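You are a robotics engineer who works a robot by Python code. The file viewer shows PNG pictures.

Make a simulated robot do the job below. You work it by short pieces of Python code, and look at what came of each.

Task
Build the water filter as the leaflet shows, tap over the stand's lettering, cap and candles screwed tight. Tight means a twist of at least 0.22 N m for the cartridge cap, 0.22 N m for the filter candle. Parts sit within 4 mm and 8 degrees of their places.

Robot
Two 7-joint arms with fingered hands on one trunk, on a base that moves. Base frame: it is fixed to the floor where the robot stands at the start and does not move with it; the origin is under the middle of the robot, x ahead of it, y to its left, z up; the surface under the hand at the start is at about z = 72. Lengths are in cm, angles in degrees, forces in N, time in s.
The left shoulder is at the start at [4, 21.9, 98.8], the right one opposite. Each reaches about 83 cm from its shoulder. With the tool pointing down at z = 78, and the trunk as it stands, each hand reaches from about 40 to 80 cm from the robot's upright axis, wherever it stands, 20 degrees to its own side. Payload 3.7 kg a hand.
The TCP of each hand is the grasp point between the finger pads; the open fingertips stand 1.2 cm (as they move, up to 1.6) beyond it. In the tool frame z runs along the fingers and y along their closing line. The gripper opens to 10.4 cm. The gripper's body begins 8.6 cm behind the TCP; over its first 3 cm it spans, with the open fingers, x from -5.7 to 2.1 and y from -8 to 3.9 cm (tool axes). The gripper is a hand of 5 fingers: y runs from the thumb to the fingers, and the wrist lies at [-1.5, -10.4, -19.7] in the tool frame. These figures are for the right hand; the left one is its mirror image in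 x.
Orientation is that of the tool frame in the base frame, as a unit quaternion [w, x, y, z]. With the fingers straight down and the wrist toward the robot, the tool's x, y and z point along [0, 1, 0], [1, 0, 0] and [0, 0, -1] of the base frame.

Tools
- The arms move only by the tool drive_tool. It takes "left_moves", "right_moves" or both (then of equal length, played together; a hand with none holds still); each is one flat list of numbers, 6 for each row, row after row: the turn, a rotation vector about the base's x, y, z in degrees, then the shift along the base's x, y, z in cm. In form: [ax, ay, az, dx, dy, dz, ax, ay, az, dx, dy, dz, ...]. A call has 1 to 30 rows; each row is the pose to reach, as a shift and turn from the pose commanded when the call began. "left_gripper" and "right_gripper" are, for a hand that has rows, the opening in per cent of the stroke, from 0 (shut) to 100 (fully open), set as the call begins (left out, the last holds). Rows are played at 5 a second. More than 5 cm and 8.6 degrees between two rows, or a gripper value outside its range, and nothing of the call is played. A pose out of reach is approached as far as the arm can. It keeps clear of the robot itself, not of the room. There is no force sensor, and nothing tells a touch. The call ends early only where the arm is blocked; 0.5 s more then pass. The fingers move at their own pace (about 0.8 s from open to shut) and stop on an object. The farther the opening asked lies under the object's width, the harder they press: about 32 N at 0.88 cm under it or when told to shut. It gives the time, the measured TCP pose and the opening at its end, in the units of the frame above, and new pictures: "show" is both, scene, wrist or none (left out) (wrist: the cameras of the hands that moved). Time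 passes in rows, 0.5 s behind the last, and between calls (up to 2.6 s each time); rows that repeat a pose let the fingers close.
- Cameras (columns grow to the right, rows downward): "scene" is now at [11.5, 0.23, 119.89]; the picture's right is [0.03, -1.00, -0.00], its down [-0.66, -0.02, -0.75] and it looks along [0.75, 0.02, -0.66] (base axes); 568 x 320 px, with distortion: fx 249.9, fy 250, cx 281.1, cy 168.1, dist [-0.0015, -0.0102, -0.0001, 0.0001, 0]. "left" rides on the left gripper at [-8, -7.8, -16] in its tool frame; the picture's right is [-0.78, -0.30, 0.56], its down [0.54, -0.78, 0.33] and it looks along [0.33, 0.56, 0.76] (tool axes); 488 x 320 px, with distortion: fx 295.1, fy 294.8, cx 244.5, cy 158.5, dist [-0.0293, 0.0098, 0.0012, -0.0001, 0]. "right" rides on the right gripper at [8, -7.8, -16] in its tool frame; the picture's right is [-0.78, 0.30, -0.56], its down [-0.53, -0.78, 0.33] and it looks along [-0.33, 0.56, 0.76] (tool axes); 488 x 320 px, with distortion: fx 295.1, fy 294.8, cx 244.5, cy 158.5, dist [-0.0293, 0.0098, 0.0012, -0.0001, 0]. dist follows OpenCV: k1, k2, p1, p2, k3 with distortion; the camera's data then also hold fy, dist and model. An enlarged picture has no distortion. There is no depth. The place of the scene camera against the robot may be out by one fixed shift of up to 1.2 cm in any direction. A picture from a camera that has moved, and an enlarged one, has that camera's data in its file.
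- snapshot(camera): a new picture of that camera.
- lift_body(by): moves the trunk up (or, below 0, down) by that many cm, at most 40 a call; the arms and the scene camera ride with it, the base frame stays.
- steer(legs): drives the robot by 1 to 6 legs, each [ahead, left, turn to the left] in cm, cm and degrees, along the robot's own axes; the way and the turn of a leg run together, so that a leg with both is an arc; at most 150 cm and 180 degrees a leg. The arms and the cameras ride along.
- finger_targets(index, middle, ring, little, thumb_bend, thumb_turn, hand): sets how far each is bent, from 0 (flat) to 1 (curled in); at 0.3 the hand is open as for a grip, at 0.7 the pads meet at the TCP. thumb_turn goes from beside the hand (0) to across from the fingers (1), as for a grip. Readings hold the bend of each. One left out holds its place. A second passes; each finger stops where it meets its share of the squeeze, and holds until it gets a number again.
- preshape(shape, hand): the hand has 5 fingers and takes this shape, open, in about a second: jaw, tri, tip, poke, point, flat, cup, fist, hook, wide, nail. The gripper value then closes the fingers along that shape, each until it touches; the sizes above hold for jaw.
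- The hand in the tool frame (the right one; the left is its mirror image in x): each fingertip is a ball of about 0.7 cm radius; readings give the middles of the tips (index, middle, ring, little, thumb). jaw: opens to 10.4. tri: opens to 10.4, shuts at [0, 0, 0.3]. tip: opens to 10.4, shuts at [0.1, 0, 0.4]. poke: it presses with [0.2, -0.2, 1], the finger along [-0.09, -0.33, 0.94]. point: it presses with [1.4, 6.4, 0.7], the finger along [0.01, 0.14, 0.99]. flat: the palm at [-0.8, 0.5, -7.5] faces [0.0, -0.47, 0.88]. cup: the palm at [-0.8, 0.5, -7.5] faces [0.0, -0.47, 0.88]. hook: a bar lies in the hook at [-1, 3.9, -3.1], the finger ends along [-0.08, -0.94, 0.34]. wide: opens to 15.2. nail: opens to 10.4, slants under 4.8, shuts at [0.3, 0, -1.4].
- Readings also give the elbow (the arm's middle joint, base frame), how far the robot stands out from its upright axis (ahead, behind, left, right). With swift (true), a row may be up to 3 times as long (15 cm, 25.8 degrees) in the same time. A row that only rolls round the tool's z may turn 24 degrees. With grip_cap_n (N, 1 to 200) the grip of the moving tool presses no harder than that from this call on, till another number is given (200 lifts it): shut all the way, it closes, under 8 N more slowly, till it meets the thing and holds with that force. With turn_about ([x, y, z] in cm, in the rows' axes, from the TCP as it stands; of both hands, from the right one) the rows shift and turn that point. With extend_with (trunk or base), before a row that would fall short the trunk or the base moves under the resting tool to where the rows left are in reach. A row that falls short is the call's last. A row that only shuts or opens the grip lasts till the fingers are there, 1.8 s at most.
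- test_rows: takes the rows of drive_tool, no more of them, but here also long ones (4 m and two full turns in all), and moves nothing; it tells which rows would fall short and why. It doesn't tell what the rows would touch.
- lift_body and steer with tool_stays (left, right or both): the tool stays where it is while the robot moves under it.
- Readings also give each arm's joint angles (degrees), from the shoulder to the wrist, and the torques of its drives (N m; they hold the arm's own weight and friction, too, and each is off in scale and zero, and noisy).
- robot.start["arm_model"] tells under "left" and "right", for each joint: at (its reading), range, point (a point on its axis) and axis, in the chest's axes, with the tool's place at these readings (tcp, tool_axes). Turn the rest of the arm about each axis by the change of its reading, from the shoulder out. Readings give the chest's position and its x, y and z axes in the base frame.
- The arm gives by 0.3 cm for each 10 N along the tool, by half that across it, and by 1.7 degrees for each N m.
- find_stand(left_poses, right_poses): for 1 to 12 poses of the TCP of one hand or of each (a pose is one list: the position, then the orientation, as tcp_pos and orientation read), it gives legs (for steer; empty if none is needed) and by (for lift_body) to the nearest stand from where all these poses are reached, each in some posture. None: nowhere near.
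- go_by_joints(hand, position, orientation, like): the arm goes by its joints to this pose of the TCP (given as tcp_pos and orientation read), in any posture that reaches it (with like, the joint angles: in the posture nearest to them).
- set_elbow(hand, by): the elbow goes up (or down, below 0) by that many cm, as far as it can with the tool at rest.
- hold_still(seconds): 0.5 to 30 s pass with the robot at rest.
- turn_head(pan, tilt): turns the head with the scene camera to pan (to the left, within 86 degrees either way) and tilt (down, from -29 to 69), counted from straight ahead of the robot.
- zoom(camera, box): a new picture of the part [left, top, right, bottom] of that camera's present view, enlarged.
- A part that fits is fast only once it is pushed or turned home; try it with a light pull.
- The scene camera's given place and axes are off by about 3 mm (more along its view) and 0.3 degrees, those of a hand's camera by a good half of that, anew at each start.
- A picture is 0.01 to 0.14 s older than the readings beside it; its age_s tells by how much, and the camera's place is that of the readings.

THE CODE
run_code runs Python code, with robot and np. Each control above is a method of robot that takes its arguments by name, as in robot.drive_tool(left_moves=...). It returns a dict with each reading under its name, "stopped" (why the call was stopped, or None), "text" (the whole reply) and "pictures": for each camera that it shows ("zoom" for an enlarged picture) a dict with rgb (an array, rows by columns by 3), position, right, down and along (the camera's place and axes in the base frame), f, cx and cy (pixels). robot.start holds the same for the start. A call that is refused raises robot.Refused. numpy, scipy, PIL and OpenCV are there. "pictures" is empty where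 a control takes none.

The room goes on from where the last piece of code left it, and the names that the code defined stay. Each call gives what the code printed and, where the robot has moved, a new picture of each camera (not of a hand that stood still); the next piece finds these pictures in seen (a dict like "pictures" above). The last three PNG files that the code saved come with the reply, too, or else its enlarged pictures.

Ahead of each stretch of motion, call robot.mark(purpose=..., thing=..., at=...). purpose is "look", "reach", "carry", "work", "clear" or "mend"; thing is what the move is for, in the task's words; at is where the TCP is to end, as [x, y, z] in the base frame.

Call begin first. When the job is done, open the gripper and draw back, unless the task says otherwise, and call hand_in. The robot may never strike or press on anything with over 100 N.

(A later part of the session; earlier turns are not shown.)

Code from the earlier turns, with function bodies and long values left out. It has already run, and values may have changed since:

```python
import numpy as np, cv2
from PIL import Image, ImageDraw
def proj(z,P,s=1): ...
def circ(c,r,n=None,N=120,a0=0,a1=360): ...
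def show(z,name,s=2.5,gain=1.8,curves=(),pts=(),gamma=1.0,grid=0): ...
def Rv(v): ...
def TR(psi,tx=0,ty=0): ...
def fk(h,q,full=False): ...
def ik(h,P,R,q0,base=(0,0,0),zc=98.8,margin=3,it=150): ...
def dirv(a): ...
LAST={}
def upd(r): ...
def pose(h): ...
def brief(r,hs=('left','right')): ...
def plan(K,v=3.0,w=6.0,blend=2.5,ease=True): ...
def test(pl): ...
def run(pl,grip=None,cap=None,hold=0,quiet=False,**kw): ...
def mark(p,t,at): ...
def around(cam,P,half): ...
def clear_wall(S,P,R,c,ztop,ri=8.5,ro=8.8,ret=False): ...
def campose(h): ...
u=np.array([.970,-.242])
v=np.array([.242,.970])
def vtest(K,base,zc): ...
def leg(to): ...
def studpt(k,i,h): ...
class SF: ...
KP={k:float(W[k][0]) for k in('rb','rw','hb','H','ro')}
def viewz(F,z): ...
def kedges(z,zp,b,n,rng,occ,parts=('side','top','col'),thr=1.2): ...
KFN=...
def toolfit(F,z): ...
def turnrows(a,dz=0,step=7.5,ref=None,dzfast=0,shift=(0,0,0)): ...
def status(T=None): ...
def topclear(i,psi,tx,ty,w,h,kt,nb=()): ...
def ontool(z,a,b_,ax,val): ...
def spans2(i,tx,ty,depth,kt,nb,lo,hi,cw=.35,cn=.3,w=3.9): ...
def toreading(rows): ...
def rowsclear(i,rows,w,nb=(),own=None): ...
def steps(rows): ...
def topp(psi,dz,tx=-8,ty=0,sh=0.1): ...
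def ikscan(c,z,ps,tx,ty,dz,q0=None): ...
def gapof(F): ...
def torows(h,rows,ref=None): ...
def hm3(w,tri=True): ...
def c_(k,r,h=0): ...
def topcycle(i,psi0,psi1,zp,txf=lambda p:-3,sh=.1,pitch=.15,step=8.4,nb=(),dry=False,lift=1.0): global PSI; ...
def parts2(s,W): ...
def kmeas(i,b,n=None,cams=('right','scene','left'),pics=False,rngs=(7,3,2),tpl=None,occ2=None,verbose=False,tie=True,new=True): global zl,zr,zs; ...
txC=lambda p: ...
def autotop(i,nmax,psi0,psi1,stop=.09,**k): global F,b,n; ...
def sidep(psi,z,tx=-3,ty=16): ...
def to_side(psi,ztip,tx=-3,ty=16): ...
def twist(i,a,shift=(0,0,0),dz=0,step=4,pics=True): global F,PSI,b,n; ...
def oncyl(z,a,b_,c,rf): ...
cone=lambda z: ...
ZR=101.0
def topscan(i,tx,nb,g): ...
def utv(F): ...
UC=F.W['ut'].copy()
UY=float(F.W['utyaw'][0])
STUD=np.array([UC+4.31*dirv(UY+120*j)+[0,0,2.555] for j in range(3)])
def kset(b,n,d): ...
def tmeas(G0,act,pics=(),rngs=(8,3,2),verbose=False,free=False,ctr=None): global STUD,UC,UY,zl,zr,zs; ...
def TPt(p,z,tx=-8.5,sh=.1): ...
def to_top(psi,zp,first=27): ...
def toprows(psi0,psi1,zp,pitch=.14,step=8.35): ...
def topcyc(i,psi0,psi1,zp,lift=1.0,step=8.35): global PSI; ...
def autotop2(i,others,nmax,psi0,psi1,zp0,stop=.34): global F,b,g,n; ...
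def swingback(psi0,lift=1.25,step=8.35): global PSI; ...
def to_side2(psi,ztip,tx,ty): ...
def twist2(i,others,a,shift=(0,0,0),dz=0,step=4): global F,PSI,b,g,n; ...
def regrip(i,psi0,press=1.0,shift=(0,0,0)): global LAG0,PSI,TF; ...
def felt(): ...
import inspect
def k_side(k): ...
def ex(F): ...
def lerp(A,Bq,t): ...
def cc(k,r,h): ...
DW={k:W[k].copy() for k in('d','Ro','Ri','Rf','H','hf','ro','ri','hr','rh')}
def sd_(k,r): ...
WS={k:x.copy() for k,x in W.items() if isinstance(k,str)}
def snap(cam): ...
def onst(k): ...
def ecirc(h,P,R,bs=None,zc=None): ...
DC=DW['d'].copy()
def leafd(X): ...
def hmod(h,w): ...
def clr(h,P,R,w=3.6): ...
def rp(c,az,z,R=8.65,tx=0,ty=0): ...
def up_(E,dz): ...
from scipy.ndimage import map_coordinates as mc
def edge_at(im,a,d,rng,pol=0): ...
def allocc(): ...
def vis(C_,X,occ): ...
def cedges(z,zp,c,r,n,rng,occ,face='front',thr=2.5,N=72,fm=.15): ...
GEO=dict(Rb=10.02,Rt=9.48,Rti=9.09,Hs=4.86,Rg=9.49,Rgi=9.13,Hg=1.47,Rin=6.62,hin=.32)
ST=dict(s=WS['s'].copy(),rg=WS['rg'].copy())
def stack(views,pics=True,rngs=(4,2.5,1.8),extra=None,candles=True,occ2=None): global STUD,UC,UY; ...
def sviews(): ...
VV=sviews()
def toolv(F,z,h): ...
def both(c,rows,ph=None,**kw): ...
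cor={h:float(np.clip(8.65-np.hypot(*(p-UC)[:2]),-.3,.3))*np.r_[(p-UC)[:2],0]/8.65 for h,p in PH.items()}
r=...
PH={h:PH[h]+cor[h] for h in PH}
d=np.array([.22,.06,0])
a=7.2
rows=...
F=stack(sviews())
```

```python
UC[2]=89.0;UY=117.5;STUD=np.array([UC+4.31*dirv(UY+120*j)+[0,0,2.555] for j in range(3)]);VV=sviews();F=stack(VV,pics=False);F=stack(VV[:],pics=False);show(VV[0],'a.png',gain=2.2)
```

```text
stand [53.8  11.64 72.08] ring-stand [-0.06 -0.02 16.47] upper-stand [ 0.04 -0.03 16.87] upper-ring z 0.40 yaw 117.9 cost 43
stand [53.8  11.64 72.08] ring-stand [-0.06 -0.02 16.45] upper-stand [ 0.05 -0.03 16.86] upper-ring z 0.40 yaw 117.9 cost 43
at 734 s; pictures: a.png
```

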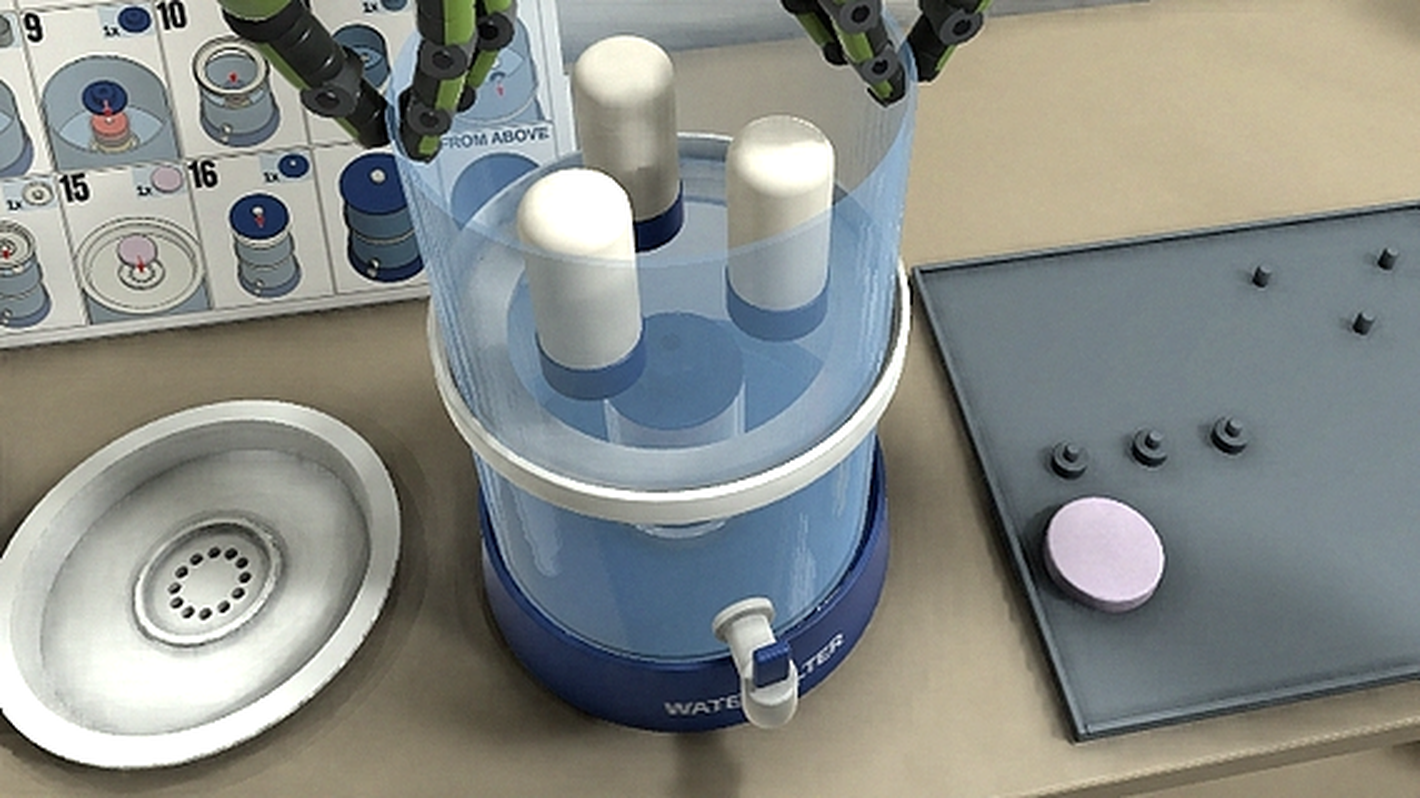

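```python
def armpts(h,q,bs=None,zc=None):
    bs=LAST['robot x, y, heading'] if bs is None else bs;zc=LAST['chest position'][2] if zc is None else zc
    return np.array(fk(h,q,True)[2])@Rv([0,0,bs[2]]).T+[bs[0],bs[1],zc]
def dstack(X,top=None):
    top=ZR if top is None else top;r=np.hypot(*(X[:,:2]-UC[:2]).T)
    d=np.minimum(np.hypot(np.maximum(r-9.3,0),np.maximum(X[:,2]-top,0)),np.hypot(np.maximum(np.hypot(X[:,0]-42.2,X[:,1]-12.5)-2,0),np.maximum(X[:,2]-83.2,0)));return d
def armclr(h,q,top=None,**k):
    A=armpts(h,q,**k);X=np.vstack([np.linspace(A[i],A[j],14) for i,j in((1,3),(3,5),(5,6))]);return float(dstack(X,top).min())
def simarm(h,rows,q=None,bs=None,zc=None,top=None):
    q=np.array(LAST[h+'_joint angles']) if q is None else q;bs=LAST['robot x, y, heading'] if bs is None else bs;zc=LAST['chest position'][2] if zc is None else zc;o=[]
    for P_,R_ in rows:
        q,e=ik(h,P_,R_,q,bs,zc,it=60);o.append((q.copy(),armpts(h,q,bs,zc)[3],armclr(h,q,top,bs=bs,zc=zc),e))
    return o
print('elbow now',LAST['right_elbow'],armpts('right',LAST['right_joint angles'])[3],armclr('right',LAST['right_joint angles']))
P,R=pose('right')
for az,tx,ty in((195,0,0),(180,0,0),(165,0,0),(195,-10,0),(195,0,-20),(180,-10,-20),(195,0,20)):
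    E=rp(DC,az,74.,tx=tx,ty=ty);K={'right':[(P+[0,0,3.5],R),(np.array([47,16,105.]),TR(40,0,0)),(E[0]+[-2,1,22],E[1]),up_(E,6),E]}
    o=simarm('right',plan(K,v=4,w=7)['right']);print(az,tx,ty,'axis distance to stack, min %.1f end %.1f'%(min(x[2] for x in o),o[-1][2]),'elbow',o[-1][1],'q',np.round(o[-1][0]),o[-1][3])
```

```text
elbow now [27.07, -22.15, 112.36] [ 26.77 -22.56 112.45] 16.468674206417493
195 0 0 axis distance to stack, min 3.8 end 3.8 elbow [ 42.07   4.18 111.93] q [ 101.  -11. -125.  104.   47.  -55.  110.] 0.013774874084626241
180 0 0 axis distance to stack, min 6.3 end 6.3 elbow [ 41.64   9.24 112.14] q [ 102.  -20. -124.   98.   57.  -63.  121.] 0.008769824174395481
165 0 0 axis distance to stack, min 3.1 end 3.1 elbow [ 41.86   9.4  103.45] q [  84.  -20. -111.   88.   51.  -87.  118.] 0.018860092892813405
195 -10 0 axis distance to stack, min 4.3 end 4.3 elbow [ 42.29   4.02 110.3 ] q [  98.  -11. -127.  109.   31.  -64.  121.] 0.014142566200168122
195 0 -20 axis distance to stack, min 5.2 end 5.2 elbow [ 42.02   9.22 108.96] q [  96.  -20. -121.   96.   53.  -77.   94.] 0.01680096586915305
180 -10 -20 axis distance to stack, min 3.6 end 4.9 elbow [39.74  9.99 95.37] q [  68.  -20. -105.   88.   24. -107.   89.] 0.013151385699771364
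195 0 20 axis distance to stack, min 1.9 end 1.9 elbow [ 40.96  -5.25 105.33] q [  89.    6. -118.  107.   34.  -44.  109.] 0.015446256977204819
at 734 s; pictures: none, as the robot has not moved
```

```python
import itertools
v3=np.r_[v[:2],0];u3=np.r_[u[:2],0]
def ecircle(h,P,R,bs,zc):
    sg=1 if h=='left' else -1;S=np.array([bs[0],bs[1],zc])+Rv([0,0,bs[2]])@[4,21.9*sg,0];Wp=P+R@[1.5*sg,-10.4,-19.7];d=np.linalg.norm(Wp-S);a,b_=31.8,29.4
    if d>58.5 or d<26: return None
    x=(d*d+a*a-b_*b_)/(2*d);r=np.sqrt(a*a-x*x);e=(Wp-S)/d;o=np.cross([0,0,1],e)*sg;o/=np.linalg.norm(o);w=np.cross(e,o)*sg
    t=np.radians(np.arange(-60,61,15));return S,Wp,S+x*e+r*(np.cos(t)[:,None]*o+np.sin(t)[:,None]*w)
def worst(h,E,bs,zc):
    c=ecircle(h,*E,bs,zc)
    if c is None: return None
    S,Wp,El=c;X=(El[:,None]+np.linspace(0,1,12)[None,:,None]*(Wp-El)[:,None]).reshape(-1,3);return dstack(X).min(),(El@v3).max()
res=[];b0=np.array(LAST['robot x, y, heading'])
ELs={a:rp(DC,a,74.) for a in(20,30,40,50,60)};ERs={(a,t):rp(DC,a,74.,tx=t) for a in(175,185,195) for t in(0,-8)}
for ub,vb,hd,zc in itertools.product((-6,-3,0,3,5.5),(28.6,32,35,38,41),(-14.2,-20,-26,-32,-38),(98,106.8)):
    bs=np.r_[(ub*u3+vb*v3)[:2],hd]
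    r_=max(((worst('right',E,bs,zc) or(-9,))[0],k) for k,E in ERs.items())
    l_=min(((worst('left',E,bs,zc) or(0,99))[1],k) for k,E in ELs.items())
    lt=min(((worst('left',rp(UC,a,101.5),bs,zc) or(0,99))[1],a) for a in(40,55,70))
    if r_[0]>7.5 and l_[0]<72: res.append((np.hypot(*(bs[:2]-b0[:2]))+.4*abs(hd-b0[2])+.3*abs(zc-106.8),ub,vb,hd,zc,r_,l_,lt))
for x in sorted(res)[:22]: print(np.round(x[:5],1),'R clear %.1f'%x[5][0],x[5][1],'L v %.1f az %d'%x[6],'tank v %.1f az %d'%x[7])
```

```text
[  7.2   5.5  28.6 -32.  106.8] R clear 8.4 (175, -8) L v 67.6 az 20 tank v 61.2 az 40
[  7.3   3.   28.6 -26.  106.8] R clear 8.6 (175, -8) L v 63.6 az 20 tank v 58.3 az 40
[  7.9   0.   28.6 -20.  106.8] R clear 9.0 (175, -8) L v 68.1 az 50 tank v 53.0 az 40
[  8.8   0.   32.  -20.  106.8] R clear 8.4 (175, -8) L v 66.7 az 40 tank v 60.5 az 55
[  8.9   3.   32.  -26.  106.8] R clear 7.9 (175, -8) L v 65.7 az 20 tank v 59.1 az 40
[  9.2  -3.   32.  -14.2 106.8] R clear 8.9 (175, -8) L v 68.7 az 60 tank v 61.5 az 70
[  9.6   5.5  28.6 -38.  106.8] R clear 9.9 (175, -8) L v 68.3 az 20 tank v 62.0 az 40
[  9.7   3.   28.6 -32.  106.8] R clear 10.2 (175, -8) L v 65.3 az 20 tank v 59.6 az 40
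[ 10.3   0.   28.6 -26.  106.8] R clear 10.7 (175, -8) L v 66.5 az 40 tank v 55.6 az 40
[ 10.5   5.5  32.  -32.  106.8] R clear 7.8 (175, -8) L v 69.7 az 20 tank v 62.0 az 40
[ 10.7  -3.   35.  -14.2 106.8] R clear 8.6 (175, -8) L v 71.0 az 60 tank v 62.0 az 70
[ 10.8   0.   35.  -20.  106.8] R clear 8.1 (185, -8) L v 68.7 az 40 tank v 61.1 az 55
[ 10.9  -3.   28.6 -20.  106.8] R clear 11.1 (175, -8) L v 68.3 az 60 tank v 56.7 az 55
[ 11.2  -3.   28.6 -14.2  98. ] R clear 7.8 (175, -8) L v 67.8 az 60 tank v 57.3 az 70
[ 11.2   0.   32.  -26.  106.8] R clear 10.1 (175, -8) L v 65.3 az 30 tank v 56.2 az 40
[ 11.3   3.   32.  -32.  106.8] R clear 9.6 (175, -8) L v 67.5 az 20 tank v 60.5 az 40
[ 11.5  -3.   32.  -20.  106.8] R clear 10.6 (175, -8) L v 71.1 az 60 tank v 57.4 az 55
[ 11.6   3.   35.  -26.  106.8] R clear 7.7 (185, -8) L v 67.4 az 20 tank v 59.5 az 40
[ 12.1   3.   28.6 -38.  106.8] R clear 11.6 (175, -8) L v 66.4 az 20 tank v 60.6 az 40
[ 12.2   5.5  28.6 -38.   98. ] R clear 8.2 (175, -8) L v 69.4 az 20 tank v 59.8 az 40
[ 12.3   3.   28.6 -32.   98. ] R clear 8.4 (175, -8) L v 66.7 az 20 tank v 57.0 az 40
[ 12.7   0.   28.6 -32.  106.8] R clear 12.1 (175, -8) L v 61.7 az 20 tank v 57.3 az 40
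at 734 s; pictures: none, as the robot has not moved
```

```python
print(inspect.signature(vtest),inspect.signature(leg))
def ride(Pq,b1,b0_=None):
    b0_=LAST['robot x, y, heading'] if b0_ is None else b0_;Q=Rv([0,0,b1[2]-b0_[2]]);return Q@(Pq[0]-[b0_[0],b0_[1],0])+[b1[0],b1[1],0],Q@Pq[1]
RNG=np.array(robot.start['arm_model']['right']['range']);RNL=np.array(robot.start['arm_model']['left']['range']);print(RNL.tolist())
def marg(h,q): G=RNG if h=='right' else RNL;return np.minimum(q-G[:,0],G[:,1]-q).min()
def trial(bs,azR,txR,azL,turn,verbose=False):
    out={}
    for h,E in(('right',rp(DC,azR,74.,tx=txR)),('left',rp(DC,azL,74.))):
        S0=ride(up_(pose(h),3.5),bs);Q=Rv([0,0,turn]);T=(np.r_[UC[:2],ZR-1.9]+Q@(E[0]-DC),Q@E[1]);M=lerp(E,T,.25)
        K=[S0,(np.r_[lerp(S0,E,.75)[0][:2],103.],lerp(S0,E,.7)[1]),up_(E,14),E,up_(E,14),(np.r_[M[0][:2],106.],M[1]),up_(T,4),T]
        rows=[lerp(a,b_,t) for a,b_ in zip(K[:-1],K[1:]) for t in np.linspace(0,1,6)[1:]]
        o=simarm(h,rows,bs=bs);out[h]=(min(x[2] for x in o),max(x[1]@v3 for x in o),min(marg(h,x[0]) for x in o),max(x[3] for x in o),o[14][0],o[-1][0],o[14][1])
    return out
for ub,vb,hd in((0,32,-22),(0,35,-22),(-3,35,-18),(-3,35,-22),(-3,38,-22),(3,32,-28),(-5,36,-14.2)):
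    bs=np.r_[(ub*u3+vb*v3)[:2],hd]
    for azR,txR,azL,turn in((185,-6,40,45),(195,-6,50,35)):
        o=trial(bs,azR,txR,azL,turn);R_,L_=o['right'],o['left']
        print((ub,vb,hd),(azR,azL),'R clr %.1f marg %.0f err %.2f q'%(R_[0],R_[2],R_[3]),np.round(R_[4]).astype(int),'| L v %.1f marg %.0f err %.2f'%(L_[1],L_[2],L_[3]),np.round(L_[4]).astype(int))
```

```text
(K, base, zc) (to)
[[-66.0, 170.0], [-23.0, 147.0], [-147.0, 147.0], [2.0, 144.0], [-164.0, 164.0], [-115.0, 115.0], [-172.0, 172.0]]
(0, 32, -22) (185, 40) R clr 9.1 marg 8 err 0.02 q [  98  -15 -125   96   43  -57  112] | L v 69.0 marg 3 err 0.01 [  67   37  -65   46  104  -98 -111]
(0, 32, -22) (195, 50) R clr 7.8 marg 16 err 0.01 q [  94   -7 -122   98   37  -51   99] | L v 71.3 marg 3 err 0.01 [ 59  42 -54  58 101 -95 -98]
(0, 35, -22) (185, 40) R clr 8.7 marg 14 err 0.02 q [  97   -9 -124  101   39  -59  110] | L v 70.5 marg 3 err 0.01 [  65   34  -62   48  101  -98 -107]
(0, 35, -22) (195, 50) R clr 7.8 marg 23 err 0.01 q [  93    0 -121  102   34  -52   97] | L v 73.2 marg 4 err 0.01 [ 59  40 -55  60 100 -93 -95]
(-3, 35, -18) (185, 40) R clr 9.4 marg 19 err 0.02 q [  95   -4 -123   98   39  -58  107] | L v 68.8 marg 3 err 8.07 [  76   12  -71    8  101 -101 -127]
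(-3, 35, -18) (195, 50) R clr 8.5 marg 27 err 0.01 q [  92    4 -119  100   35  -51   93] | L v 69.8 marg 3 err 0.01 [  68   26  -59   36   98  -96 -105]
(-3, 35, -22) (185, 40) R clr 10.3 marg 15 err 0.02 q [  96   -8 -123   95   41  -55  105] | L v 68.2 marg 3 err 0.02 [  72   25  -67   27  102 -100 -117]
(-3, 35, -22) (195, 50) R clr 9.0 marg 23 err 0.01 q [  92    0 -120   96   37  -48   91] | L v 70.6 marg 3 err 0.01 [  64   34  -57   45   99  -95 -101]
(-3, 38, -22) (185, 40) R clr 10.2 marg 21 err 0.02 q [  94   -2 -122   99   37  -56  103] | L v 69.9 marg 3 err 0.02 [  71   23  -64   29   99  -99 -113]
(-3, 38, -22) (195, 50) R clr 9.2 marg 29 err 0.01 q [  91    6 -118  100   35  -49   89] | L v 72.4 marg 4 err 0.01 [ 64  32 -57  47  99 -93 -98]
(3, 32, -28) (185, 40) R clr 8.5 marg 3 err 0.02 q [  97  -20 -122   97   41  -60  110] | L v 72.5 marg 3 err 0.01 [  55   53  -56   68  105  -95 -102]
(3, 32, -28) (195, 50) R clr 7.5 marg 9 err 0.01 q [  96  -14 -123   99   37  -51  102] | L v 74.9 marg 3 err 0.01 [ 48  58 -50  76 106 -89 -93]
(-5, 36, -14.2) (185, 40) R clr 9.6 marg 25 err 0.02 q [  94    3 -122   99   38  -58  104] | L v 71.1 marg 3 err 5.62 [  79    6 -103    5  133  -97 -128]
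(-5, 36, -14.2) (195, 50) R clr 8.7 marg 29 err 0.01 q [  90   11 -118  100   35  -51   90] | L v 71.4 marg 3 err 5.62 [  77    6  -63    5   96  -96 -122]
at 734 s; pictures: none, as the robot has not moved
```

```python
BS=np.r_[(-2*u3+35*v3)[:2],-23];print(BS,leg(BS))
def dishpath(h,E,turn):
    def T_(c,a): Q=Rv([0,0,a]);return (np.array(c)+Q@(E[0]-DC),Q@E[1])
    return [T_(DC+[0,0,3],0),T_(DC+[-2.5,.5,13],turn*.25),T_([56,33,97],turn*.65),T_([55,27,104.5],turn*.85),T_([*UC[:2],104.5],turn),T_([*UC[:2],ZR-1.9],turn)]
for azL,txL,tyL,turn in((42,0,0,40),(42,5,10,40),(42,0,15,40),(50,4,0,35)):
    E=rp(DC,azL,74.,tx=txL,ty=tyL);S0=ride(up_(pose('left'),3.5),BS)
    K=[S0,(np.array([56,27,103.]),TR(-118,0,0)),(np.array([63,37,92.]),TR(azL-172,txL,tyL)),up_(E,6),E]+dishpath('left',E,turn)
    rows=[lerp(a,b_,t) for a,b_ in zip(K[:-1],K[1:]) for t in np.linspace(0,1,4)[1:]];o=simarm('left',rows,bs=BS)
    print(azL,txL,tyL,'v max %.1f'%max(x[1]@v3 for x in o),'worst v %.1f'%max((worst('left',r_,BS,106.8) or (0,0))[1] for r_ in rows),'q6',[int(x[0][5]) for x in o][::2],'q4',[int(x[0][3]) for x in o][::2],'err %.2f'%max(x[3] for x in o),clr('left',*E))
for azR,txR,turn in((185,-6,40),(185,0,40),(180,-4,40)):
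    E=rp(DC,azR,74.,tx=txR);S0=ride(up_(pose('right'),3.5),BS)
    K=[S0,(np.array([44,15,105.]),TR(40,0,0)),(np.array([46.5,31,99.]),TR(azR-175,txR,0)),up_(E,8),E]+dishpath('right',E,turn)
    rows=[lerp(a,b_,t) for a,b_ in zip(K[:-1],K[1:]) for t in np.linspace(0,1,4)[1:]];o=simarm('right',rows,bs=BS)
    print(azR,txR,'clr',[round(x[2],1) for x in o][::2],'worst %.1f'%min((worst('right',r_,BS,106.8) or (99,0))[0] for r_ in rows),'marg',[int(marg('right',x[0])) for x in o][::2],'hand',min(clr('right',*r_)['stack'] for r_ in rows[:-3]),np.round(o[-1][0]))
```

```text
[  6.53  34.43 -23.  ] [-8.038950867658869, 5.748001584569546, -8.8]
42 0 0 v max 77.2 worst v 79.4 q6 [-93, -99, -103, -104, -103, -100, -99, -101, -101, -100, -100, -100, -96, -90, -87] q4 [89, 79, 73, 62, 47, 44, 42, 45, 64, 77, 86, 87, 86, 80, 84] err 0.02 {'leaf': 9.4, 'stack': 14.5, 'knob': 7.3, 'lid': 0.9}
42 5 10 v max 78.6 worst v 80.7 q6 [-93, -99, -98, -96, -94, -90, -89, -91, -92, -93, -95, -98, -96, -92, -89] q4 [89, 79, 81, 76, 65, 62, 61, 63, 78, 89, 96, 95, 93, 86, 90] err 0.01 {'leaf': 10.1, 'stack': 14.5, 'knob': 7.1, 'lid': 1.0}
42 0 15 v max 80.2 worst v 82.2 q6 [-93, -99, -95, -92, -92, -89, -88, -90, -88, -87, -89, -91, -90, -87, -83] q4 [89, 79, 83, 77, 64, 62, 61, 62, 79, 91, 99, 100, 99, 93, 97] err 0.01 {'leaf': 10.1, 'stack': 14.9, 'knob': 6.4, 'lid': 0.8}
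50 4 0 v max 77.7 worst v 79.8 q6 [-93, -99, -100, -99, -97, -93, -93, -94, -95, -97, -99, -100, -98, -93, -90] q4 [89, 79, 77, 70, 61, 58, 57, 59, 74, 84, 90, 90, 88, 80, 84] err 0.01 {'leaf': 10.5, 'stack': 14.6, 'knob': 6.6, 'lid': 0.1}
185 -6 clr [20.1, 20.1, 17.4, 14.8, 11.9, 10.4, 10.1, 10.5, 12.0, 11.1, 14.4, 17.8, 20.0, 21.5, 18.2] worst 9.6 marg [41, 37, 29, 25, 16, 14, 13, 14, 20, 28, 36, 39, 44, 38, 41] hand 1.7 [113.  46. -98.  96. 121. -56. -22.]
185 0 clr [20.1, 20.1, 17.5, 14.6, 11.5, 9.9, 9.5, 10.0, 11.4, 11.0, 14.9, 18.5, 20.8, 21.8, 18.4] worst 8.8 marg [41, 37, 33, 24, 15, 12, 12, 13, 18, 26, 35, 43, 47, 42, 44] hand 1.6 [112.  43. -96.  93. 118. -63. -19.]
180 -4 clr [20.1, 20.1, 17.7, 15.5, 12.9, 11.2, 10.8, 11.2, 13.2, 12.4, 15.3, 18.4, 20.4, 21.6, 18.3] worst 9.7 marg [41, 37, 30, 22, 12, 9, 9, 10, 16, 24, 34, 39, 42, 43, 46] hand 1.6 [115.  46. -99.  99. 116. -56. -12.]
at 734 s; pictures: none, as the robot has not moved
```

```python
P,R=pose('right');Pl,Rl=pose('left')
K={'right':[(P+[0,0,.3],R),(P+[0,0,3],R),(np.array([51,8,105.]),TR(62,0,0)),(np.array([50.5,14,105.5]),TR(45,-3,0))],
   'left':[(Pl+[0,0,.3],Rl),(Pl+[0,0,3],Rl),(np.array([60,27,104.5]),TR(-125,2,0)),(np.array([65,36,102.]),TR(-150,8,0))]}
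pl=plan(K,v=3,w=7,blend=1.5)
pl={h:[(pose(h)[0],pose(h)[1])]*2+pl[h] for h in pl}
print(len(pl['left']),test(pl)[:200]);print([round(float(ecirc('left',p,q)[2]),0) for p,q in pl['left']],[round(x[2],1) for x in simarm('right',pl['right'])])
Sr=hm3(3.3);Sl=Sr*[-1,1,1,1];print([round(float(clear_wall(Sr,p,q,UC,ZR)),1) for p,q in pl['right']],[round(float(clear_wall(Sl,p,q,UC,ZR)),1) for p,q in pl['left']])
print([int(x[0][5]) for x in simarm('left',pl['left'])])
```

```text
12 every row is in reach
left fingertips at the last pose, as now bent (base frame): [[64.2, 36.5, 101.4], [65.1, 35.1, 101.4], [66.0, 33.8, 108.4], [66.6, 32.7, 109.0], [65.7, 36.5, 101.8]]
right finger
[68.0, 68.0, 68.0, 67.0, 68.0, 68.0, 67.0, 67.0, 67.0, 67.0, 67.0, 67.0] [16.1, 16.1, 16.8, 18.4, 18.9, 19.1, 19.4, 19.4, 19.4, 19.4, 19.4, 19.4]
[1.4, 1.4, 1.4, 1.7, 1.8, 2.2, 2.8, 3.5, 4.1, 4.4, 4.5, 4.4] [1.3, 1.3, 1.3, 1.7, 1.7, 2.8, 4.2, 5.9, 7.8, 9.8, 11.9, 12.7]
[-88, -88, -89, -91, -95, -100, -106, -111, -112, -112, -112, -112]
at 734 s; pictures: scene
```

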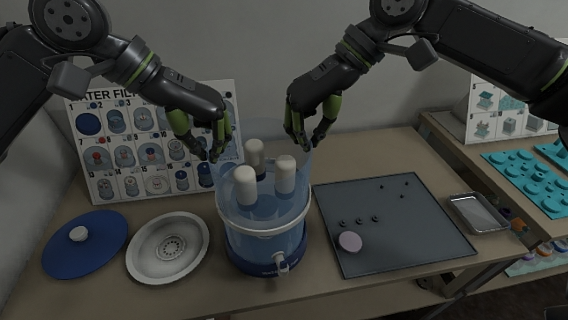

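```python
K['left'][2]=(np.array([60,27,104.]),TR(-125,5,0));K['left'][3]=(np.array([64.5,35.5,98.5]),TR(-150,11,0))
pl=plan(K,v=3,w=7,blend=1.5);pl={h:[(pose(h)[0],pose(h)[1])]*2+pl[h] for h in pl}
print(test(pl)[:30],[int(x[0][5]) for x in simarm('left',pl['left'])],min(float(clear_wall(Sl,p,q,UC,ZR)) for p,q in pl['left']))
mark('clear','upper tank',K['right'][-1][0]);r=run(pl,grip={'left':31,'right':31})
print(LAST['left_elbow'],np.array(LAST['left_elbow'][:2])@v,LAST['right_elbow'])
z=robot.zoom(camera='left',box=[0,0,488,320])['pictures']['zoom']
def foot(bs): return np.array([np.r_[bs[:2],0]+Rv([0,0,bs[2]])@np.array([39.6*np.cos(t),33*np.sin(t),5]) for t in np.linspace(0,2*np.pi,80)])
show(z,'a.png',gain=3,curves=[foot(LAST['robot x, y, heading']),foot(BS)])
```

```text
every row is in reach
left fin [-88, -88, -89, -91, -96, -101, -106, -110, -112, -112, -112, -112] 1.3331968092661906
t 738.8 stopped None base [12.31, 26.43, -14.2] chest [12.51, 26.48, 106.72]
  right [ 50.4   13.83 105.49] z [ 0.04  0.03 -1.  ] psi 45.2 w 3.27 bend [0.57, 0.58, 0.95, 0.96, 0.57, 1.0] q [121.0, 40.8, -91.0, 113.6, 107.5, -59.5, 17.9]
  left [64.59 35.52 98.34] z [ 0.17  0.09 -0.98] psi -149.6 w 3.34 bend [0.57, 0.57, 0.95, 0.96, 0.57, 1.0] q [99.6, 37.5, -80.9, 72.0, 120.2, -108.8, -91.7]
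[50.94, 57.98, 111.64] 68.56808 [27.35, -19.69, 119.84]
at 739 s; pictures: scene, right, left, a.png
```

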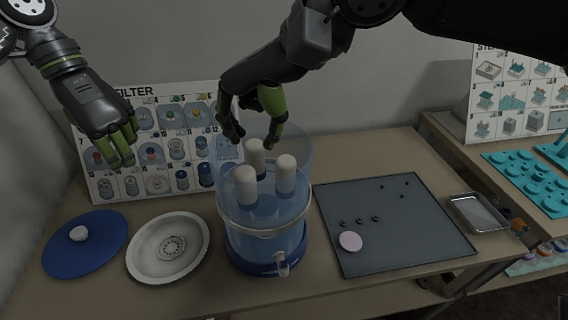

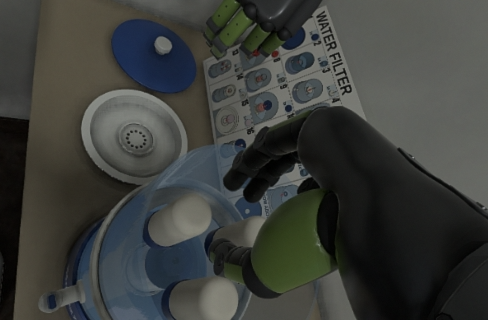

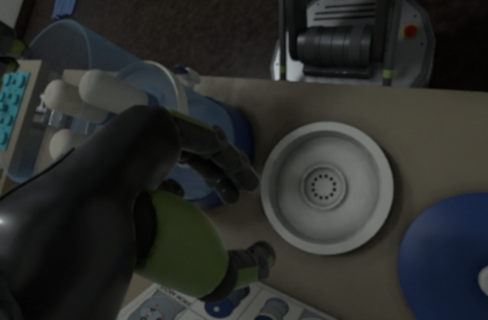

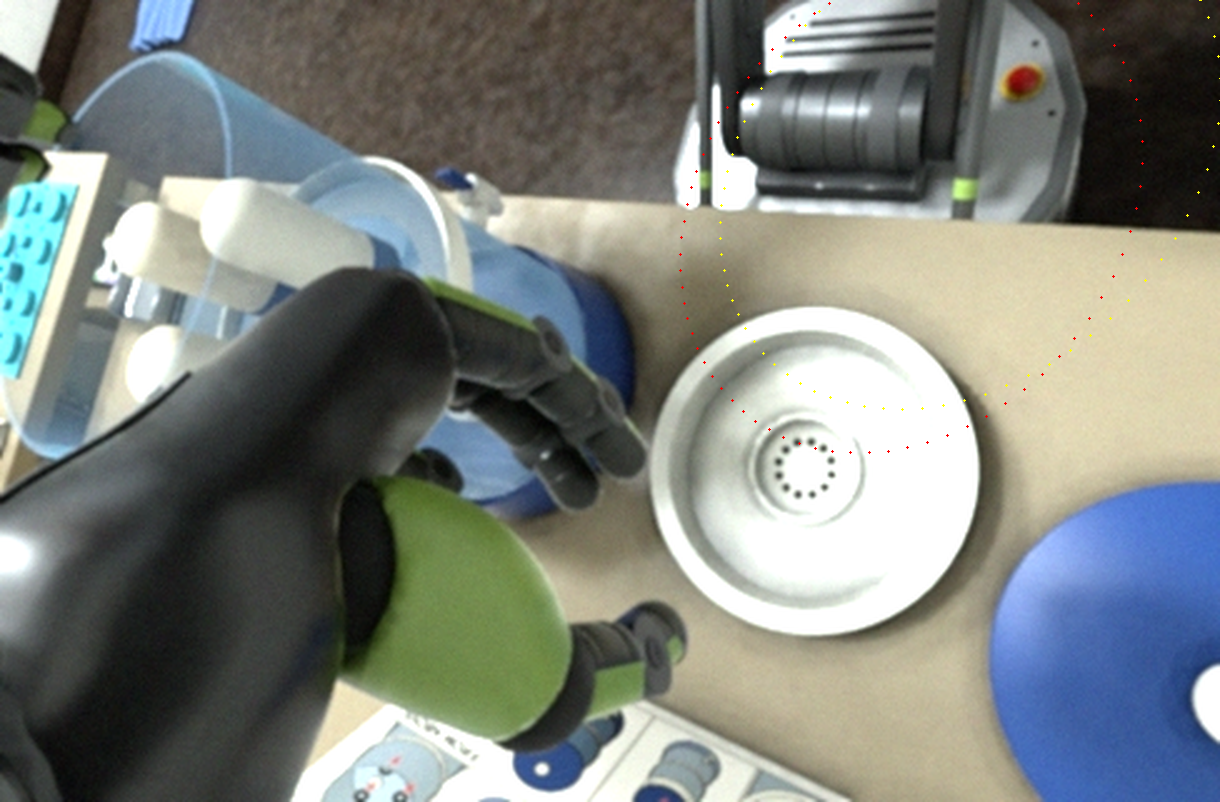

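```python
VV=sviews();F=stack(VV,pics=False)
mark('reach','strainer dish',rp(DC,185,74)[0])
t0=LAST.get('time',None);r=upd(robot.steer(legs=[[float(x) for x in leg(BS)]]));brief(r,['right','left']);print(r['text'][:300])
r=upd(robot.turn_head(pan=8,tilt=44));brief(r,[])
print(LAST['left_elbow'],np.array(LAST['left_elbow'][:2])@v,LAST['right_elbow'])
```

```text
stand [53.85 11.69 72.08] ring-stand [-0.11 -0.12 16.44] upper-stand [-0.01 -0.13 16.84] upper-ring z 0.39 yaw 117.9 cost 61
t 740.5 stopped None base [6.58, 34.43, -22.8] chest [6.97, 34.49, 106.62]
  right [ 42.38  16.12 105.52] z [ 0.04  0.03 -1.  ] psi 36.3 w 3.27 bend [0.57, 0.58, 0.95, 0.96, 0.57, 1.0] q [120.9, 40.6, -91.0, 113.3, 107.6, -59.5, 17.9]
  left [59.77 35.35 98.54] z [ 0.18  0.06 -0.98] psi -158.4 w 3.34 bend [0.57, 0.57, 0.95, 0.96, 0.57, 1.0] q [99.6, 37.3, -80.9, 71.7, 120.2, -108.9, -91.8]
t: 740.5
left_tcp_pos: [59.77, 35.35, 98.54]
left_orientation: [-0.075, 0.823, -0.56, 0.056]
left_gripper_width: 3.34
left_shape: tri
left_bend: [0.57, 0.57, 0.95, 0.96, 0.57, 1.0]
left_fingertips: [[-0.89, 2.4, 0.39], [0.88, 2.31, 0.4], [2.42, -0.69, -5.51], [3.59, -0.81, -6.22], [-0.04, -2.38, 0.2
t 741.8 stopped None base [6.58, 34.43, -22.8] chest [6.98, 34.45, 106.62]
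[49.62, 59.62, 111.42] 69.83944 [14.77, -13.58, 119.47]
at 742 s; pictures: scene, right, left, 1865_zoom.png, 1867_zoom.png, 1869_zoom.png
```

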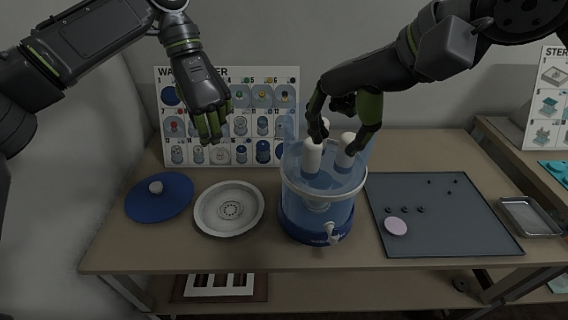

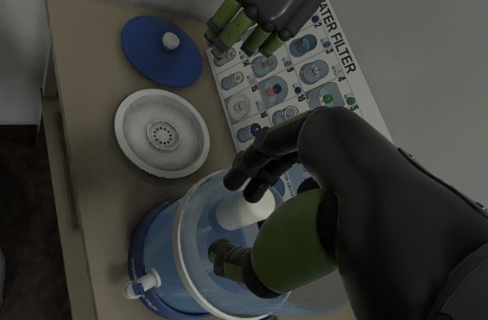

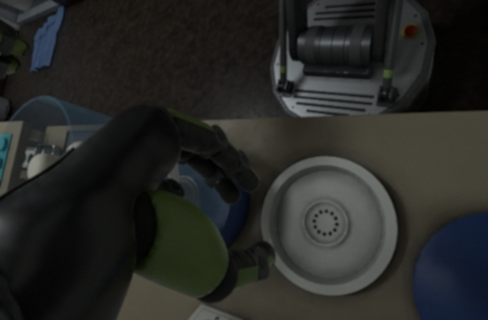

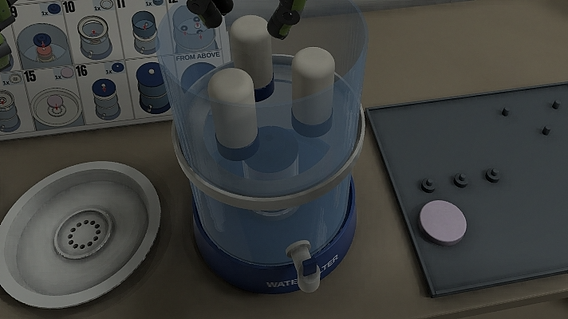

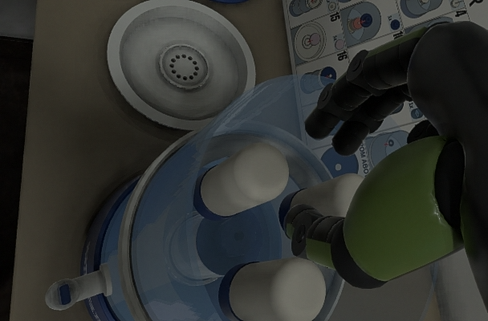

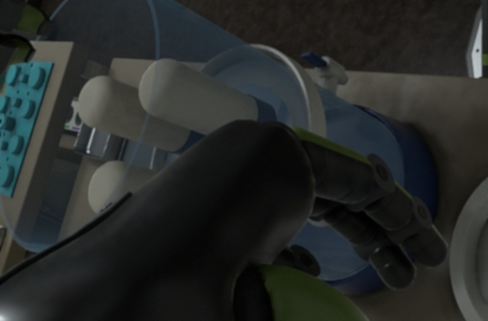

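```python
DG={k:float(DW[k][0]) for k in('Ro','Ri','Rf','H','hf','ro','ri','hr','rh')}
def dadd(F,z,zp,W,rng,occ,names=('lip','lipb','in','ri')):
    e=[]
    for nm,fn,face in(('lip',cc('d','Ro','H'),'back'),('lipb',cc('d','Ro','Hb'),'front'),('in',cc('d','Ri','H'),'all'),('ri',cc('d','ri','hr'),'all')):
        if nm not in names: continue
        c,r_,n_=fn(W);C_=zp['position']
        if nm in('lip','lipb') and np.hypot(*(C_-c)[:2])<r_:
            if nm=='lipb': continue
            face='all'
        q=cedges(z,zp,c,r_,n_,rng,occ,face,thr=2.0,N=60 if nm!='ri' else 30,fm=.0)
        if len(q)>3: F.add(z,'ci',q,fn,sig=(.7 if nm!='ri' else .9)*max(1,len(q)/8)**.5,name=nm,sc=1);e.append(q)
    return e
def dvars(F,c0,s):
    F.var('d',c0,np.array(s))
    for k,x in DG.items(): F.var(k,x,.02)
    F.var('Hb',DG['H']-.2,.06)
def dots(F,views,E,curves=None,gain=2.2):
    for z,nm in zip(views,'abc'):
        show(viewz(F,z),nm+'.png',gain=gain,curves=curves or ());im=np.array(Image.open(nm+'.png'))
        for q in E[id(z)]:
            for p in q: cv2.circle(im,(int((p[0]+.5)*2.5),int((p[1]+.5)*2.5)),3,(0,255,0),1)
        Image.fromarray(im).save(nm+'.png')
def dfit(views,c0,s=(.5,.5,.06),rngs=(6,3,1.8),occ2=None,pics=True):
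    import io,contextlib
    occ=allocc();occ=occ if occ2 is None else np.vstack([occ,occ2]);F0=None;W={'d':np.array(c0,float),'Hb':np.array([DG['H']-.2]),**{k:np.array([x]) for k,x in DG.items()}}
    for it,rng in enumerate(rngs):
        F=SF();dvars(F,c0,s);E={id(z):dadd(F,z,z if F0 is None else viewz(F0,z),W,rng,occ,('lip','lipb') if it==0 else('lip','lipb','in','ri')) for z in views}
        with contextlib.redirect_stdout(io.StringIO()): W=F.solve()
        F0=F
    print('dish',W['d'],'H %.2f Hb %.2f Ro %.2f'%(W['H'][0],W['Hb'][0],W['Ro'][0]),'cost %.0f'%(sum((p**2).sum() for p in F.parts(W))/2))
    if pics: dots(F,views,E)
    return F
STK=np.array([[*UC[:2],z,9.6] for z in(76,80,84,88,92)])
VV=[around('scene',DC+[0,0,1.5],18),around('right',DC+[0,0,1.5],15),around('left',DC+[0,0,1.5],15)];F=dfit(VV,DC,occ2=STK)
```

```text
dish [60.09 33.55 72.1 ] H 2.17 Hb 1.97 Ro 9.23 cost 11
at 742 s; pictures: a.png, b.png, c.png
```

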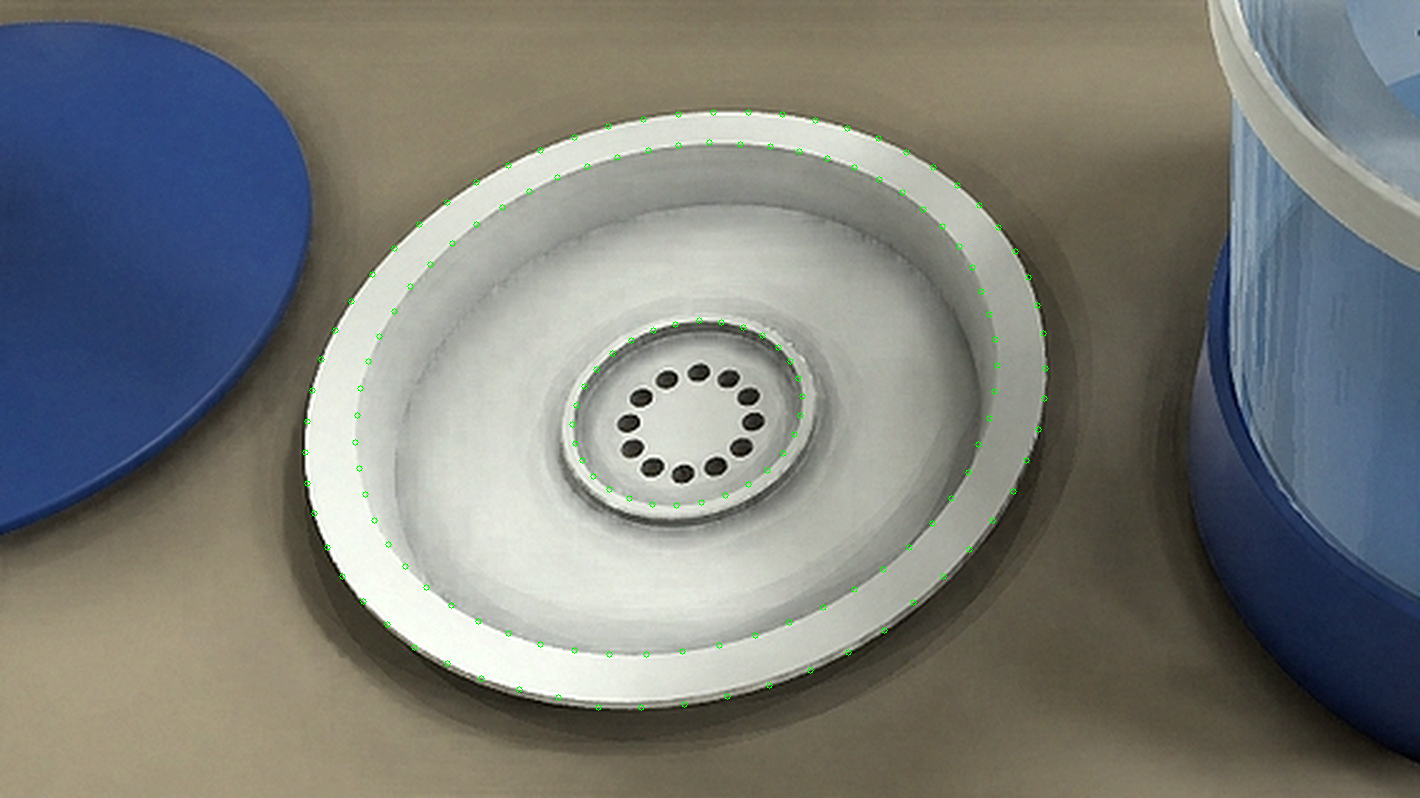

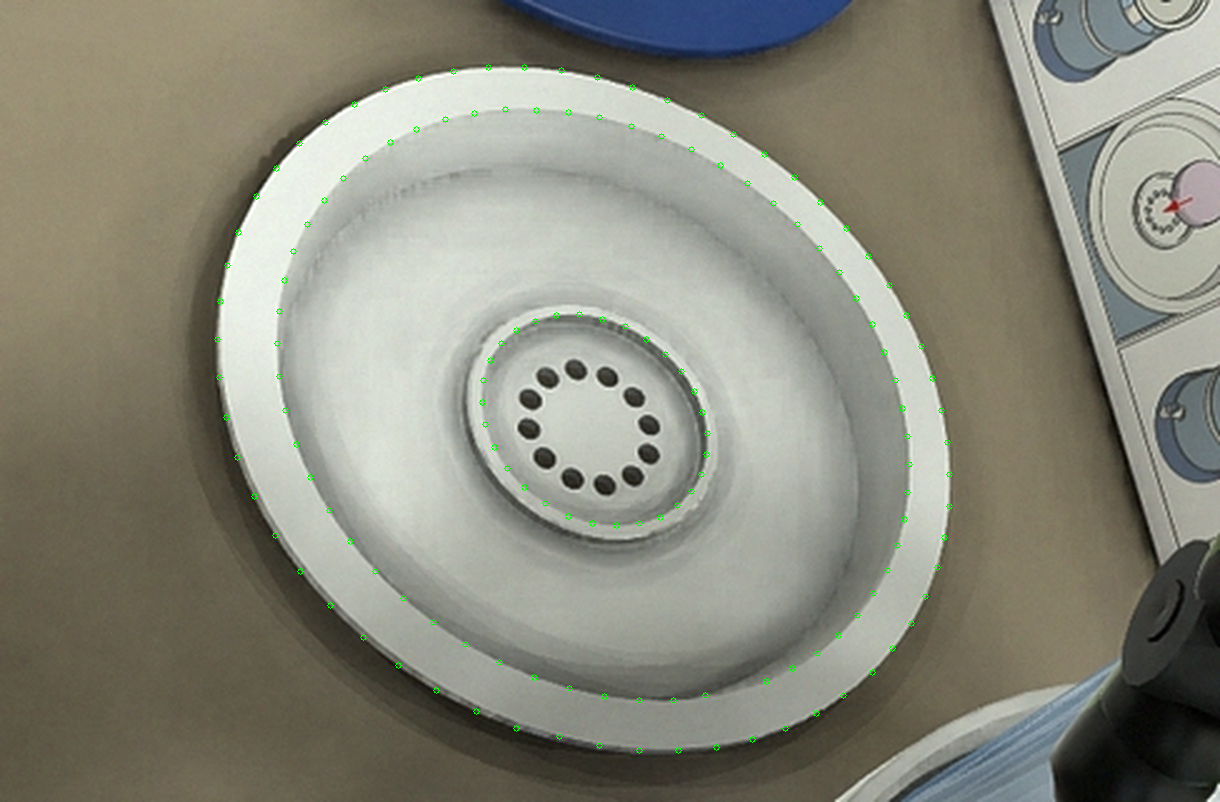

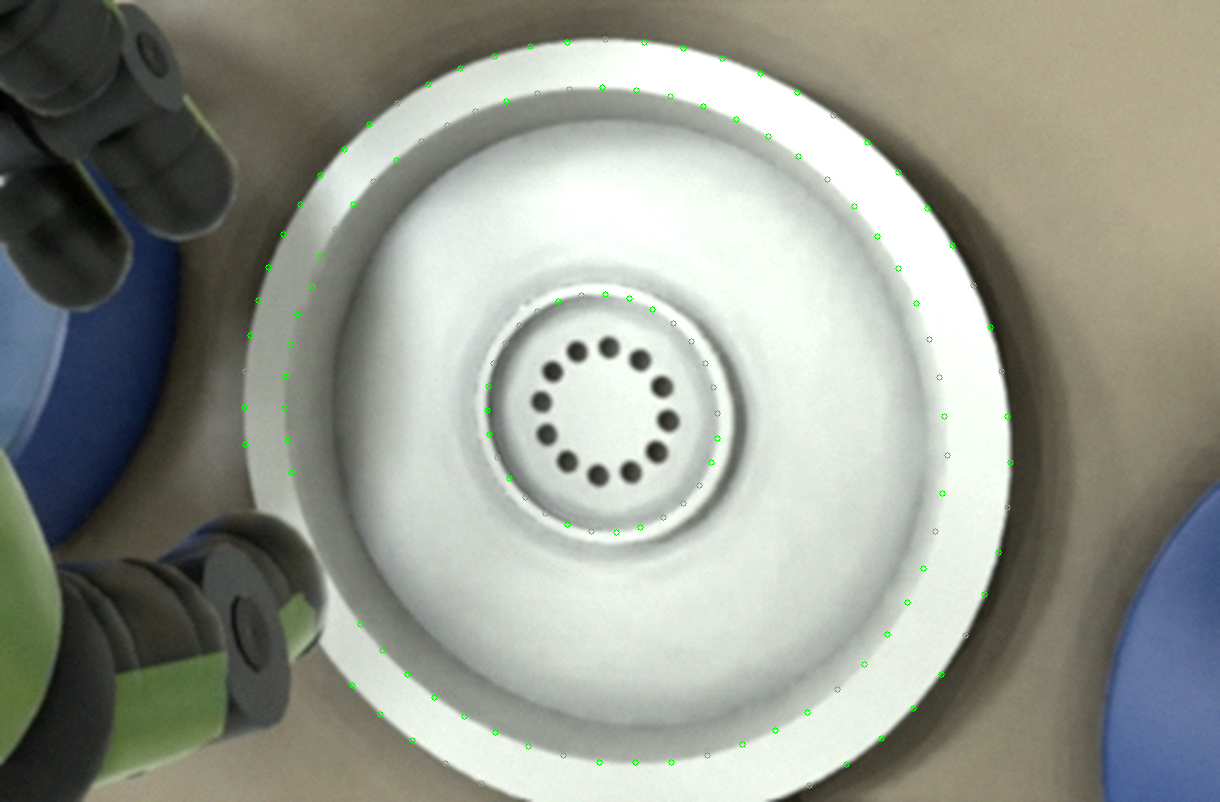

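```python
DC=F.W['d'].copy();bs=LAST['robot x, y, heading'];zc=LAST['chest position'][2]
ER=rp(DC,183,74.25,R=8.52,tx=-5);EL=rp(DC,38,74.15,R=8.52,tx=0)
P,R=pose('right');Pl,Rl=pose('left')
K={'right':[(np.array([43.5,24,104.]),TR(22,-4,0)),(np.array([47.5,32.5,96.]),TR(6,-5,0)),up_(ER,9),up_(ER,2.3)],
   'left':[(np.array([62,36.5,95.]),TR(-153,9,0)),(np.array([64.5,38,90.]),TR(-147,5,0)),up_(EL,8),up_(EL,2.3)]}
pl=plan(K,v=3.4,w=6,blend=3);print(len(pl['right']),test(pl)[:40])
def report(pl,q0=None):
    qs={}
    for h in pl:
        o=simarm(h,pl[h],q=None if q0 is None else q0[h]);qs[h]=o[-1][0];w_=[worst(h,r_,bs,zc) or(np.nan,np.nan) for r_ in pl[h]]
        print(h,'arm-stack',[round(x[2]) for x in o],'worst %.1f'%np.nanmin([x[0] for x in w_]),'| v',[round(x[1]@v3) for x in o] if h=='left' else'','worst %.1f'%np.nanmax([x[1] for x in w_]),'| marg',[int(marg(h,x[0])) for x in o],'err %.2f'%max(x[3] for x in o))
        print('   hand-stack',[round(clr(h,*r_,w=3.3)['stack']) for r_ in pl[h]],clr(h,*pl[h][-1],w=3.3))
    return qs
qs=report(pl);print(clr('left',*EL,w=3.3))
def dishrows(keys,c0,v=3.,w=5):
    """keys: (centre, yaw) of the dish; gives smooth (yaw, shift) rows"""
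    from scipy.interpolate import PchipInterpolator
    X=np.array([np.r_[c0,0]]+[np.r_[c,a] for c,a in keys]);d=np.maximum(np.linalg.norm(np.diff(X[:,:3],axis=0),axis=1)+np.abs(np.diff(X[:,3]))*.15,1e-3);s=np.r_[0,np.cumsum(d)];f=PchipInterpolator(s,X)
    n=int(np.ceil(s[-1]/v))+3;w_=np.ones(n);w_[[0,-1]]=.2;w_[[1,-2]]=.5;w_[[2,-3]]=.8;t=np.cumsum(w_)/w_.sum()*s[-1]
    return [(float(x[3]),x[:3]-c0) for x in f(np.minimum(t,s[-1]))]
def hrows(rows,c0,E): return [(c0+d+Rv([0,0,a])@(E[0]-c0),Rv([0,0,a])@E[1]) for a,d in rows]
CK=[(DC+[0,0,3],0),([59.3,33.5,88],1),([58,32.8,98],4),([57,30,103.2],10),([55,20,104.2],28),([*UC[:2],103.6],40),([*UC[:2],ZR+1.0],40)]
rows=dishrows(CK,DC);print(len(rows));report({'right':hrows(rows,DC,ER),'left':hrows(rows,DC,EL)},qs)
print('dish-stack',[round(float(dstack(np.vstack([circ(DC+d+[0,0,2],9.24),circ(DC+d,7.8)])).min()),1) for a,d in rows])
```

```text
15 every row is in reach
left fingertips at
right arm-stack [21, 21, 20, 20, 19, 18, 17, 16, 15, 14, 13, 12, 11, 11, 11] worst 9.5 | v  worst 22.1 | marg [30, 29, 28, 27, 28, 29, 29, 24, 21, 18, 16, 14, 13, 12, 12] err 0.01
   hand-stack [4, 4, 4, 5, 5, 5, 6, 6, 6, 6, 6, 6, 6, 6, 6] {'leaf': 20.9, 'stack': 6.5, 'knob': 20.7, 'lid': 14.1}
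left arm-stack [22, 22, 22, 22, 22, 23, 23, 24, 25, 25, 26, 27, 27, 27, 27] worst 24.5 | v [69, 70, 70, 70, 70, 70, 70, 70, 70, 69, 69, 68, 68, 67, 67] worst 70.2 | marg [5, 6, 7, 8, 9, 10, 11, 12, 13, 14, 15, 16, 17, 18, 19] err 0.01
   hand-stack [9, 10, 10, 10, 11, 12, 13, 14, 14, 14, 15, 15, 15, 15, 15] {'leaf': 9.8, 'stack': 14.6, 'knob': 8.6, 'lid': 2.7}
{'leaf': 8.6, 'stack': 14.3, 'knob': 8.1, 'lid': 1.6}
23
right arm-stack [10, 11, 11, 12, 13, 13, 14, 15, 16, 18, 19, 21, 21, 21, 21, 20, 20, 20, 21, 21, 21, 20, 19] worst 9.5 | v  worst 22.5 | marg [11, 12, 13, 14, 15, 17, 18, 20, 22, 24, 27, 31, 35, 39, 38, 38, 39, 41, 45, 47, 46, 46, 47] err 0.01
   hand-stack [6, 6, 6, 6, 6, 6, 6, 6, 6, 6, 7, 8, 7, 6, 5, 4, 4, 4, 4, 4, 4, 3, 2] {'leaf': 33.6, 'stack': 2.1, 'knob': 53.5, 'lid': 49.2}
left arm-stack [27, 27, 27, 27, 27, 27, 27, 27, 28, 29, 30, 30, 30, 30, 28, 27, 26, 24, 23, 22, 21, 20, 19] worst 20.5 | v [66, 67, 68, 68, 69, 69, 70, 70, 70, 70, 70, 70, 70, 70, 70, 70, 69, 69, 68, 66, 66, 66, 66] worst 70.2 | marg [19, 19, 17, 16, 14, 12, 10, 8, 6, 5, 4, 4, 6, 10, 14, 19, 24, 28, 33, 37, 38, 39, 40] err 0.01
   hand-stack [14, 14, 15, 15, 15, 15, 15, 14, 14, 14, 14, 14, 13, 12, 10, 8, 7, 5, 4, 4, 4, 3, 2] {'leaf': 28.7, 'stack': 1.9, 'knob': 40.1, 'lid': 37.3}
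dish-stack [4.3, 4.3, 4.3, 4.3, 4.2, 4.2, 4.1, 3.9, 3.7, 3.4, 2.9, 3.2, 2.7, 2.6, 2.9, 3.1, 3.2, 3.2, 3.1, 2.9, 2.7, 1.7, 1.0]
at 742 s; pictures: scene
```

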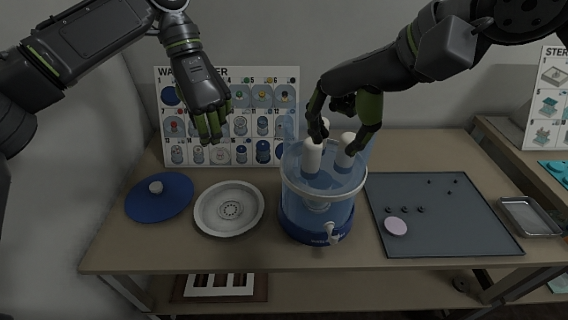

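```python
mark('reach','strainer dish',ER[0]);r=run(pl)
print(LAST['left_elbow'],np.array(LAST['left_elbow'][:2])@v,LAST['right_elbow'],armclr('right',LAST['right_joint angles']))
VV=[around('scene',DC+[0,0,2.5],18),around('right',DC+[-3,0,2],15),around('left',DC+[2,2,2],15)]
for z,nm in zip(VV,'abc'): show(z,nm+'.png',gain=2.2,curves=[circ(DC+[0,0,2.17],9.24),circ(DC+[0,0,2.17],8.01)])
```

```text
t 745.1 stopped None base [6.58, 34.43, -22.8] chest [7.18, 34.41, 107.0]
  right [51.64 33.18 76.51] z [ 0.09  0.01 -1.  ] psi 2.9 w 3.27 bend [0.57, 0.58, 0.95, 0.96, 0.57, 1.0] q [78.5, -1.3, -100.7, 97.6, 34.6, -73.7, 84.8]
  left [66.95 38.82 76.36] z [-0. -0. -1.] psi -142.1 w 3.34 bend [0.57, 0.57, 0.95, 0.96, 0.57, 1.0] q [77.2, 33.1, -84.1, 41.2, 118.0, -95.3, -112.4]
[50.03, 57.22, 100.91] 67.61066 [31.42, 3.15, 100.49] 10.208465385497778
at 745 s; pictures: scene, right, left, a.png, b.png, c.png
```

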